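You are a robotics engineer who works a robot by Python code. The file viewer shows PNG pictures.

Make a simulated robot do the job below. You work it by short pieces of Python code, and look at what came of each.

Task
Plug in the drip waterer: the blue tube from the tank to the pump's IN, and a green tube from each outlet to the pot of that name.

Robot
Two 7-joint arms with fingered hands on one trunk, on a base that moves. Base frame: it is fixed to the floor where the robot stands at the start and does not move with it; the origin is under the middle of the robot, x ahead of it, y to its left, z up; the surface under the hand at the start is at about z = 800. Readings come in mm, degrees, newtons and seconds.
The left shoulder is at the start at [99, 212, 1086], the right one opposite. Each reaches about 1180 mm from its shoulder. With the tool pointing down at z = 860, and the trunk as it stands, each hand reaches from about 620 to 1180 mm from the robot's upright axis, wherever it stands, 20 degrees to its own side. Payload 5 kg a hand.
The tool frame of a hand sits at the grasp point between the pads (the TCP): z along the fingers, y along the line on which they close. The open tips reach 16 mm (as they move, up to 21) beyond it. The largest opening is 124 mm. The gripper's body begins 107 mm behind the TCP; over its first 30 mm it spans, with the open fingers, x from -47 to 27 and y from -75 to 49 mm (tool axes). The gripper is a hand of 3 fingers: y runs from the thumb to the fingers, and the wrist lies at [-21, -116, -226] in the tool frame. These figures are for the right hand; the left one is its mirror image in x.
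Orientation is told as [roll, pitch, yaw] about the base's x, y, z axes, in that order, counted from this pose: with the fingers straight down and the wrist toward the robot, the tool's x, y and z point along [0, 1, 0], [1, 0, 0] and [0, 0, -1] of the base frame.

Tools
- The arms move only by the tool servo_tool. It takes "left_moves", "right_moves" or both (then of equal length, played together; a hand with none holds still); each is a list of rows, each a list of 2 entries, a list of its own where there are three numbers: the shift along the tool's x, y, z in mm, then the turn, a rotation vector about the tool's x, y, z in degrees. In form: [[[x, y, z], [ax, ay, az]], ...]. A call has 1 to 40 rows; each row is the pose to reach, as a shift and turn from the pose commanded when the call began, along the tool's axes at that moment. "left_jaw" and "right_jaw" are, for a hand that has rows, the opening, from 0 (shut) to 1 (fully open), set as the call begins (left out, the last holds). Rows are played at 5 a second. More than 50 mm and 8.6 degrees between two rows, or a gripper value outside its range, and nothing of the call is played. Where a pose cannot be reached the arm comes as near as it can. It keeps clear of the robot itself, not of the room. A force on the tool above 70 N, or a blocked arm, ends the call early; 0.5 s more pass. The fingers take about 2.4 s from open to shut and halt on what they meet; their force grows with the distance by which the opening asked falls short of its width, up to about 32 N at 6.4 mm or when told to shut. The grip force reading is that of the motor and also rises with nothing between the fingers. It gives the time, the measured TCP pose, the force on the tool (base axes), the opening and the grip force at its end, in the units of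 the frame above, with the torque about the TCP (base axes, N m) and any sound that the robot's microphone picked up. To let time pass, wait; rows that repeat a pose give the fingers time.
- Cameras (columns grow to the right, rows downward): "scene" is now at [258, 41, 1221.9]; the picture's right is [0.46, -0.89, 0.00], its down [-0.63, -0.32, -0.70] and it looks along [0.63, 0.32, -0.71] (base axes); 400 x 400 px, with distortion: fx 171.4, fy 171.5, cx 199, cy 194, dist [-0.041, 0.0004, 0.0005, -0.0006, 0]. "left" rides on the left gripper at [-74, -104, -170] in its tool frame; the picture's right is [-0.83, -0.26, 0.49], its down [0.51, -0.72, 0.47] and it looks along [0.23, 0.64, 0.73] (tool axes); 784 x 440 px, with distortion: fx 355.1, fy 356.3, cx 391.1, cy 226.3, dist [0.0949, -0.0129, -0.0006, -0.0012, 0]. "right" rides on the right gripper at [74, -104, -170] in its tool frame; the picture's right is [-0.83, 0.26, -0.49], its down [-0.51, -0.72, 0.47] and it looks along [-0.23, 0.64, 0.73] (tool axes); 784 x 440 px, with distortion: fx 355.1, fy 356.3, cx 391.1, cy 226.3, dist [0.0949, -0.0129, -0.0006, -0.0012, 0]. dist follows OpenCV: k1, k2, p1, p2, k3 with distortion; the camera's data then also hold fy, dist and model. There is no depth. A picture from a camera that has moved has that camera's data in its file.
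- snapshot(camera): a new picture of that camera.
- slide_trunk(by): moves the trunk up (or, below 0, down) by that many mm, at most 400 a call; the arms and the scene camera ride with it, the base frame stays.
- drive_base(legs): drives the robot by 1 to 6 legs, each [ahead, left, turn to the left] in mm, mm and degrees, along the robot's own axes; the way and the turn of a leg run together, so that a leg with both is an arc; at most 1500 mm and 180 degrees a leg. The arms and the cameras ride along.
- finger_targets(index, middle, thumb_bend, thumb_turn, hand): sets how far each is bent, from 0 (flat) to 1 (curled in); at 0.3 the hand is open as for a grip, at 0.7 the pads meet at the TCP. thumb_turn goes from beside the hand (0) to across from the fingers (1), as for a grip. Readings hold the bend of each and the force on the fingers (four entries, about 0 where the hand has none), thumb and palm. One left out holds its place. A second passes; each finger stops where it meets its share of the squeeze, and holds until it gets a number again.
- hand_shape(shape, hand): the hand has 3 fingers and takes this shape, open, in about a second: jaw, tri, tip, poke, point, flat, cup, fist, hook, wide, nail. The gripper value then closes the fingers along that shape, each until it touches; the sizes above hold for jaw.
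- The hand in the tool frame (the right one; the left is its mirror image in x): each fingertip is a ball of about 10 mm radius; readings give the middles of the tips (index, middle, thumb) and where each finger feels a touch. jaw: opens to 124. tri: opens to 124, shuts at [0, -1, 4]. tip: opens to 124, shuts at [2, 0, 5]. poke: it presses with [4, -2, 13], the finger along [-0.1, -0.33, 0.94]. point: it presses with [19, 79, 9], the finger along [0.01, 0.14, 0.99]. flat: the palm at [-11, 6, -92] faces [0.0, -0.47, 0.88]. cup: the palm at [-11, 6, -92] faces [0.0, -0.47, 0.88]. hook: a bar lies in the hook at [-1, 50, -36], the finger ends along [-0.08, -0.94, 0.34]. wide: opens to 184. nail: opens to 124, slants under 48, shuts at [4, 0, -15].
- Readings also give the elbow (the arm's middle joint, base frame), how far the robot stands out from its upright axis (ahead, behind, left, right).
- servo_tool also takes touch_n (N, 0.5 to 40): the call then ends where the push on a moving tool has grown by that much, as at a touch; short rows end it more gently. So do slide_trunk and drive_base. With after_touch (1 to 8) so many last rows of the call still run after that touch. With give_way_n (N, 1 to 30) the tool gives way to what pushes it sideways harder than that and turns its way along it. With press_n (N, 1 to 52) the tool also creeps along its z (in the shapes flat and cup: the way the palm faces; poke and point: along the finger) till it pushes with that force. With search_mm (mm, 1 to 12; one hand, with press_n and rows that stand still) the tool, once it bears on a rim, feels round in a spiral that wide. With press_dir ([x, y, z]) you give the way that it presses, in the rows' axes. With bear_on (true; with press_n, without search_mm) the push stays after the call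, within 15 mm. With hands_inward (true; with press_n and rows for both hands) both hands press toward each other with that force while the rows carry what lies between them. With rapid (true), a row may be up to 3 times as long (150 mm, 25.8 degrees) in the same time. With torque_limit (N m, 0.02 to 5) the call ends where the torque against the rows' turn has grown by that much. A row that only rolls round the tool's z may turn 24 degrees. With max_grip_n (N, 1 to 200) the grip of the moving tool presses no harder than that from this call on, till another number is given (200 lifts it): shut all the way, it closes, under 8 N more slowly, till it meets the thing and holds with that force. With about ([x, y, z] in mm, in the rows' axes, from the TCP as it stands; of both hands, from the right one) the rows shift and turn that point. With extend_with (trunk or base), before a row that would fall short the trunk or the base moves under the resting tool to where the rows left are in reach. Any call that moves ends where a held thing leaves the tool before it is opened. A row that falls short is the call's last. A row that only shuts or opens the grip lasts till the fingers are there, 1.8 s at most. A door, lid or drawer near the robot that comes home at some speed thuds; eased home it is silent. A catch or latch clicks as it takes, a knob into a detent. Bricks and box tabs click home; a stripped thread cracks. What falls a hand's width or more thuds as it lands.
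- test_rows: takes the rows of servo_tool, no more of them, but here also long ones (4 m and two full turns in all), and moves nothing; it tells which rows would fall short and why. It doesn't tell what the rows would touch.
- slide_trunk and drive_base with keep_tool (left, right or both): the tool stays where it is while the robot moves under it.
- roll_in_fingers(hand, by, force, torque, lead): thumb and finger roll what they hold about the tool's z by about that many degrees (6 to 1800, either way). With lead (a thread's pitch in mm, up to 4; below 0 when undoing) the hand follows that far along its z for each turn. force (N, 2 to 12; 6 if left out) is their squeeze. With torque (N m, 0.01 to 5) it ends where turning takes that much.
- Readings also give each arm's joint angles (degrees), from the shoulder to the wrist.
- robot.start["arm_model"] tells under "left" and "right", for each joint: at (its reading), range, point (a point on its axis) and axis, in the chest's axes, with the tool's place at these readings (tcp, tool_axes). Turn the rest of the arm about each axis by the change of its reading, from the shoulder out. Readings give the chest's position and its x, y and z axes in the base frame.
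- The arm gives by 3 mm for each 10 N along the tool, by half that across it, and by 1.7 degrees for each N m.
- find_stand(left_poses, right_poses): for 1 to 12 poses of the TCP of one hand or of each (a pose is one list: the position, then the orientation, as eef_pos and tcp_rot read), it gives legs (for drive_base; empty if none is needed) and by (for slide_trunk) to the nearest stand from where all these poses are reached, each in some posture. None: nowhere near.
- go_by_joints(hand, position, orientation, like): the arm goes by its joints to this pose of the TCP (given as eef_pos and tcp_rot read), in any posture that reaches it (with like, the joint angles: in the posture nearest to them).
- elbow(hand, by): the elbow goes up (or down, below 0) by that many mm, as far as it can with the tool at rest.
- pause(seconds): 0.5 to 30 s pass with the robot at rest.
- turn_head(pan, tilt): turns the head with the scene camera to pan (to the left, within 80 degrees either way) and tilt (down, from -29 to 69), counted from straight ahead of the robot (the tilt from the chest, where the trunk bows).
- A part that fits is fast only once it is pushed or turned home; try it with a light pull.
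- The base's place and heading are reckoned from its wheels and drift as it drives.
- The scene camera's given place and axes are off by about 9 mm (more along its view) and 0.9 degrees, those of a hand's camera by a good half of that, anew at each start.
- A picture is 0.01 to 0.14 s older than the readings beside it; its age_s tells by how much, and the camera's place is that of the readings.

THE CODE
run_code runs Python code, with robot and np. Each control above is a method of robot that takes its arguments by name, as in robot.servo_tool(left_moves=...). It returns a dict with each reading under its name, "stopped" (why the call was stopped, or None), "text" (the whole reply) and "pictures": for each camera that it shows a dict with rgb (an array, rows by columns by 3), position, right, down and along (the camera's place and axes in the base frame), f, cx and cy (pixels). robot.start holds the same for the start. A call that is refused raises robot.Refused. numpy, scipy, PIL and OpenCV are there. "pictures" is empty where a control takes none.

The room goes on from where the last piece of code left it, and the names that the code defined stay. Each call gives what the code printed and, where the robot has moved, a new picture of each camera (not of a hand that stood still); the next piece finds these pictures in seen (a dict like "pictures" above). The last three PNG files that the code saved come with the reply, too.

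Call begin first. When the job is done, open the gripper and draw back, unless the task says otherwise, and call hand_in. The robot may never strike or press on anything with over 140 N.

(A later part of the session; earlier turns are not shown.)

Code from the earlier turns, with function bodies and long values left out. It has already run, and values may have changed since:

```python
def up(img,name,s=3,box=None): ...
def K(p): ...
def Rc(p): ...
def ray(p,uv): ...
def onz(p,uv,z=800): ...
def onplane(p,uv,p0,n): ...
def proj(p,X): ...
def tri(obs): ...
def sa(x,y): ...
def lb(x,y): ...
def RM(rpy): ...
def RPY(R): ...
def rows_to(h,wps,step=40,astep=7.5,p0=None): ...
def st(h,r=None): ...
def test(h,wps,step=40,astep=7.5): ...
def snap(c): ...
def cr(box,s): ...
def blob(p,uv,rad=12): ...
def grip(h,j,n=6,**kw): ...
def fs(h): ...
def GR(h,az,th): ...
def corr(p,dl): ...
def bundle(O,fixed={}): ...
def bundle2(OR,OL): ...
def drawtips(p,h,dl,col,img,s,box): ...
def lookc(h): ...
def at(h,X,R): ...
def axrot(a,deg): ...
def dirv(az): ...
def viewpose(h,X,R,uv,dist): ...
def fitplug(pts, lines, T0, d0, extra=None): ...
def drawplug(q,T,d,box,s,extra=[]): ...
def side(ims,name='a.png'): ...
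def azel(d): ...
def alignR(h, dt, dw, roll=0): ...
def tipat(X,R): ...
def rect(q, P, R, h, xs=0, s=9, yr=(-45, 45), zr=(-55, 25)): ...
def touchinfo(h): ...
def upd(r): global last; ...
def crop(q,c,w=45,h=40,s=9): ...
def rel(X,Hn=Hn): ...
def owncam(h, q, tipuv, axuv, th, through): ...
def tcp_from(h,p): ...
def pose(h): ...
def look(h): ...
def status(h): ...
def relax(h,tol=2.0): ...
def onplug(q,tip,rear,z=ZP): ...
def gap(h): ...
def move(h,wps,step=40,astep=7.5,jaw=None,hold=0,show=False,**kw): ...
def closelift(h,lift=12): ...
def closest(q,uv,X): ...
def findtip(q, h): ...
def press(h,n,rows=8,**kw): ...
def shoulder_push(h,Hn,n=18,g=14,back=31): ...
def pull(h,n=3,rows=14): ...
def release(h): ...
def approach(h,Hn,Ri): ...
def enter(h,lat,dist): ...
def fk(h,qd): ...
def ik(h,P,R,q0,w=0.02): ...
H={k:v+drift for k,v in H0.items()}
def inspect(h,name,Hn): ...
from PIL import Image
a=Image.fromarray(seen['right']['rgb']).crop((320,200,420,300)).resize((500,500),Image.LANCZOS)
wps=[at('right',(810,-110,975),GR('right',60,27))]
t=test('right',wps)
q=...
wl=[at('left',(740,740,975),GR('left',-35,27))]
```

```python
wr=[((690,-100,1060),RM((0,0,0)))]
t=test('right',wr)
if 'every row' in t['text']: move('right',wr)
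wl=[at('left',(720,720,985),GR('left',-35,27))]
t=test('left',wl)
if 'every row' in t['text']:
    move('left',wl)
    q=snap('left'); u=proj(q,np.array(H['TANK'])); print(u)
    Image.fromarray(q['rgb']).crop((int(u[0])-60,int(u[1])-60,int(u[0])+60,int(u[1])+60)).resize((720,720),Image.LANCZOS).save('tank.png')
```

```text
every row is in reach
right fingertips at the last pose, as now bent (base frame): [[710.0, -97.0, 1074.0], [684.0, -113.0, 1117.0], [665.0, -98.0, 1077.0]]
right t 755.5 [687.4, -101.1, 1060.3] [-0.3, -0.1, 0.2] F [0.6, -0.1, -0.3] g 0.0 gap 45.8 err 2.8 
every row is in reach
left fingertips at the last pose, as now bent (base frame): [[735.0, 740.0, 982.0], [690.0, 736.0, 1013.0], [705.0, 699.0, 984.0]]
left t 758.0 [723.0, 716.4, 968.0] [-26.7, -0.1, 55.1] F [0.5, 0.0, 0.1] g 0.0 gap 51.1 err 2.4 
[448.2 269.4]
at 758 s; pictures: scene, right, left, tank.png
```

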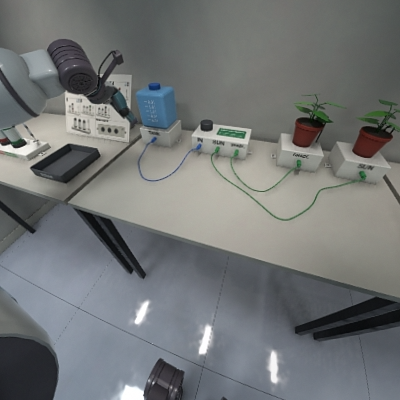

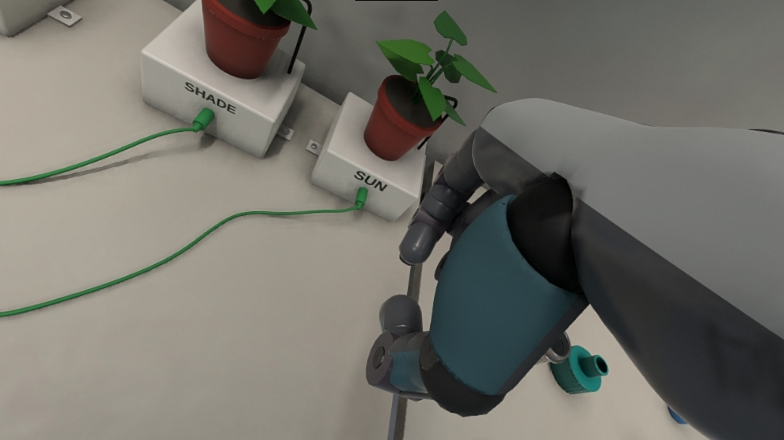

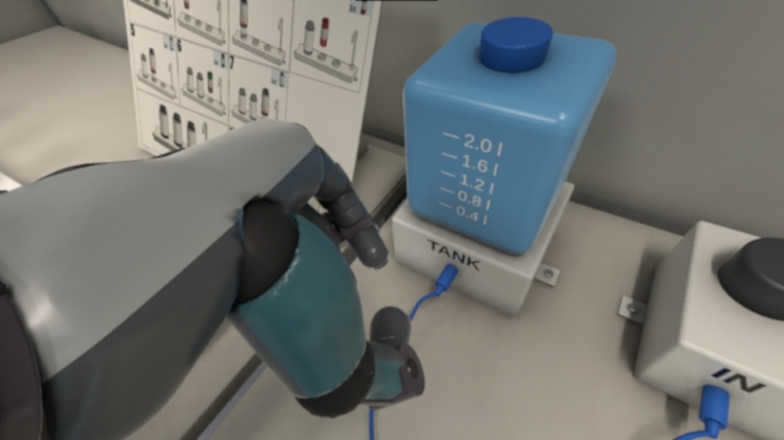

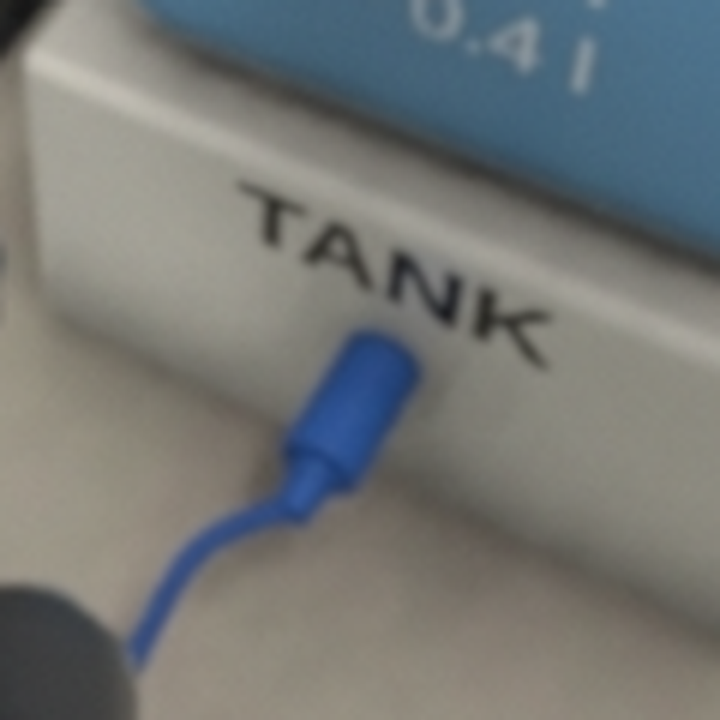

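```python
wl=[((560,760,1110),RM((0,0,-5)))]
t=test('left',wl)
if 'every row' in t['text']: move('left',wl)
z=[[[0,0,0],[0,0,0]]]*10
r=upd(robot.servo_tool(left_moves=z,right_moves=z,left_jaw=1,right_jaw=1))
r=robot.pause(seconds=4); print(r['text'])
q=snap('scene')
Image.fromarray(q['rgb']).crop((110,70,400,250)).resize((1160,720),Image.LANCZOS).save('final.png')
```

```text
every row is in reach
left fingertips at the last pose, as now bent (base frame): [[584.0, 754.0, 1125.0], [556.0, 773.0, 1167.0], [533.0, 759.0, 1127.0]]
left t 760.8 [559.2, 760.6, 1110.9] [0.0, 0.0, -4.9] F [0.2, 0.3, -0.9] g 0.0 gap 51.1 err 1.3 
clock: 772.0
left_eef_pos: [559.2, 760.4, 1110.8]
left_tcp_rot: [0.0, 0.0, -4.9]
left_ft_force: [0.2, 0.3, -0.3]
left_mean force: [0.04, -0.01, 0.13]
left_wrist_torque: [0.0, -0.02, 0.02]
left_width: 111.8
left_gripper_force: 0.0
left_shape: nail
left_bend: [0.31, 0.93, 0.33, 0.97]
left_finger forces: [0.0, 0.1, 0.0, 0.0, 0.1, 0.0]
left_fingertips: [[0.6, 71.1, 2.8], [13.1, -3.9, -57.1], [-0.9, -71.9, 2.7]]
left_joint angles: [13.6, 84.1, 61.4, 112.6, 90.9, -91.8, 13.4]
left_elbow: [113.1, 885.2, 1059.9]
right_eef_pos: [687.4, -100.9, 1060.6]
right_tcp_rot: [-0.2, 0.0, 0.0]
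right_ft_force: [0.7, -0.1, -0.1]
right_mean force: [-0.09, 0.04, 0.02]
right_wrist_torque: [0.01, -0.01, -0.03]
right_width: 117.2
right_gripper_force: 0.0
right_shape: nail
right_bend: [0.3, 0.93, 0.34, 0.97]
right_finger forces: [0.0, 0.0, 0.0, 0.1, 0.0, 0.0]
right_fingertips: [[0.2, 70.5, 3.1], [-12.1, -4.3, -57.4], [0.3, -72.6, 1.8]]
right_joint angles: [148.2, 69.1, -88.2, 120.8, 78.8, -82.5, 52.5]
right_elbow: [297.7, -448.3, 1162.8]
trunk travel left (down, up): [-270.0, 294.0]
robot x, y, heading: [6.1, 200.1, 0.3]
stands out: [762.0, 297.0, 765.0, 727.0]
chest position: [90.1, 195.9, 1095.5]
chest axes: [[0.8063, 0.004, -0.5915], [-0.0049, 1.0, 0.0], [0.5915, 0.0029, 0.8063]]
head pan, tilt: [24.9, 45.0]
at 772 s; pictures: scene, right, left, final.png
```

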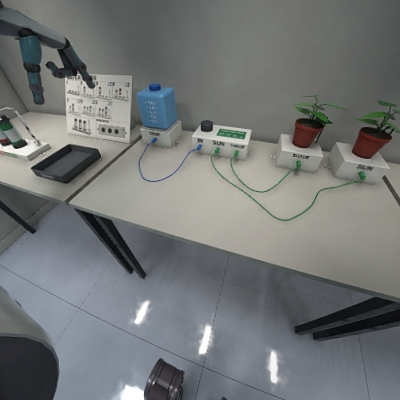

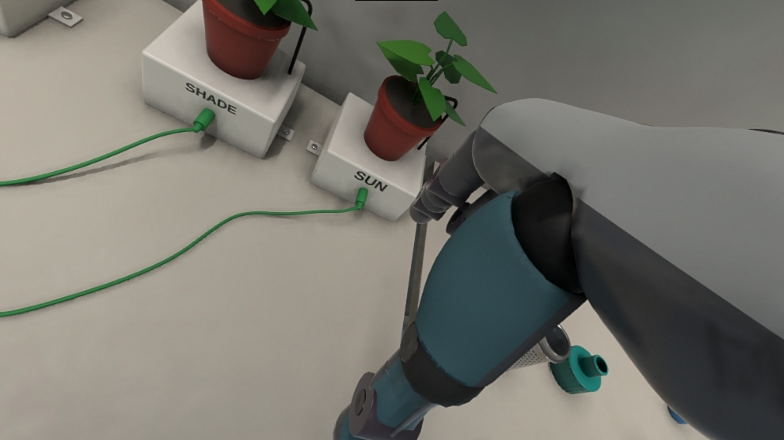

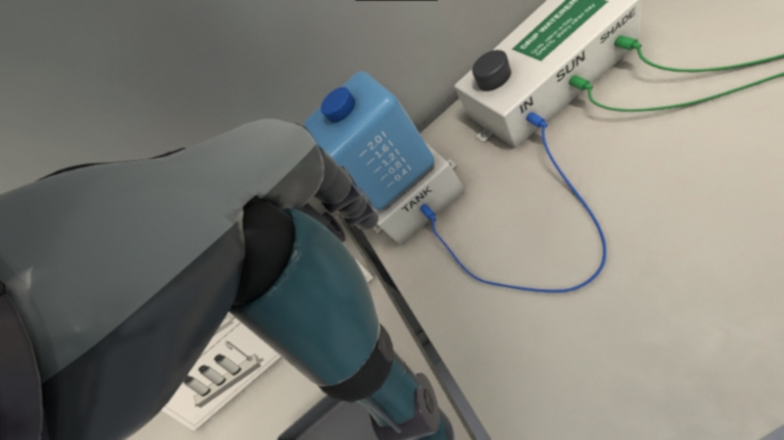

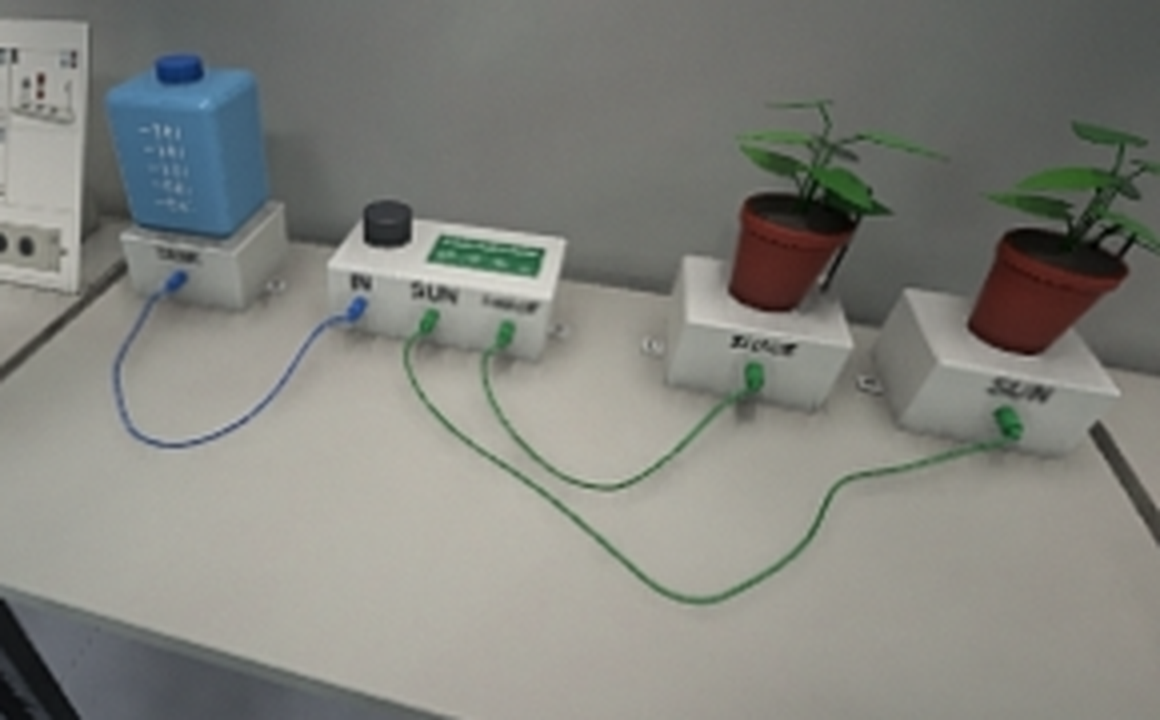

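Request:
hand_in()

```text
Handed in.
```

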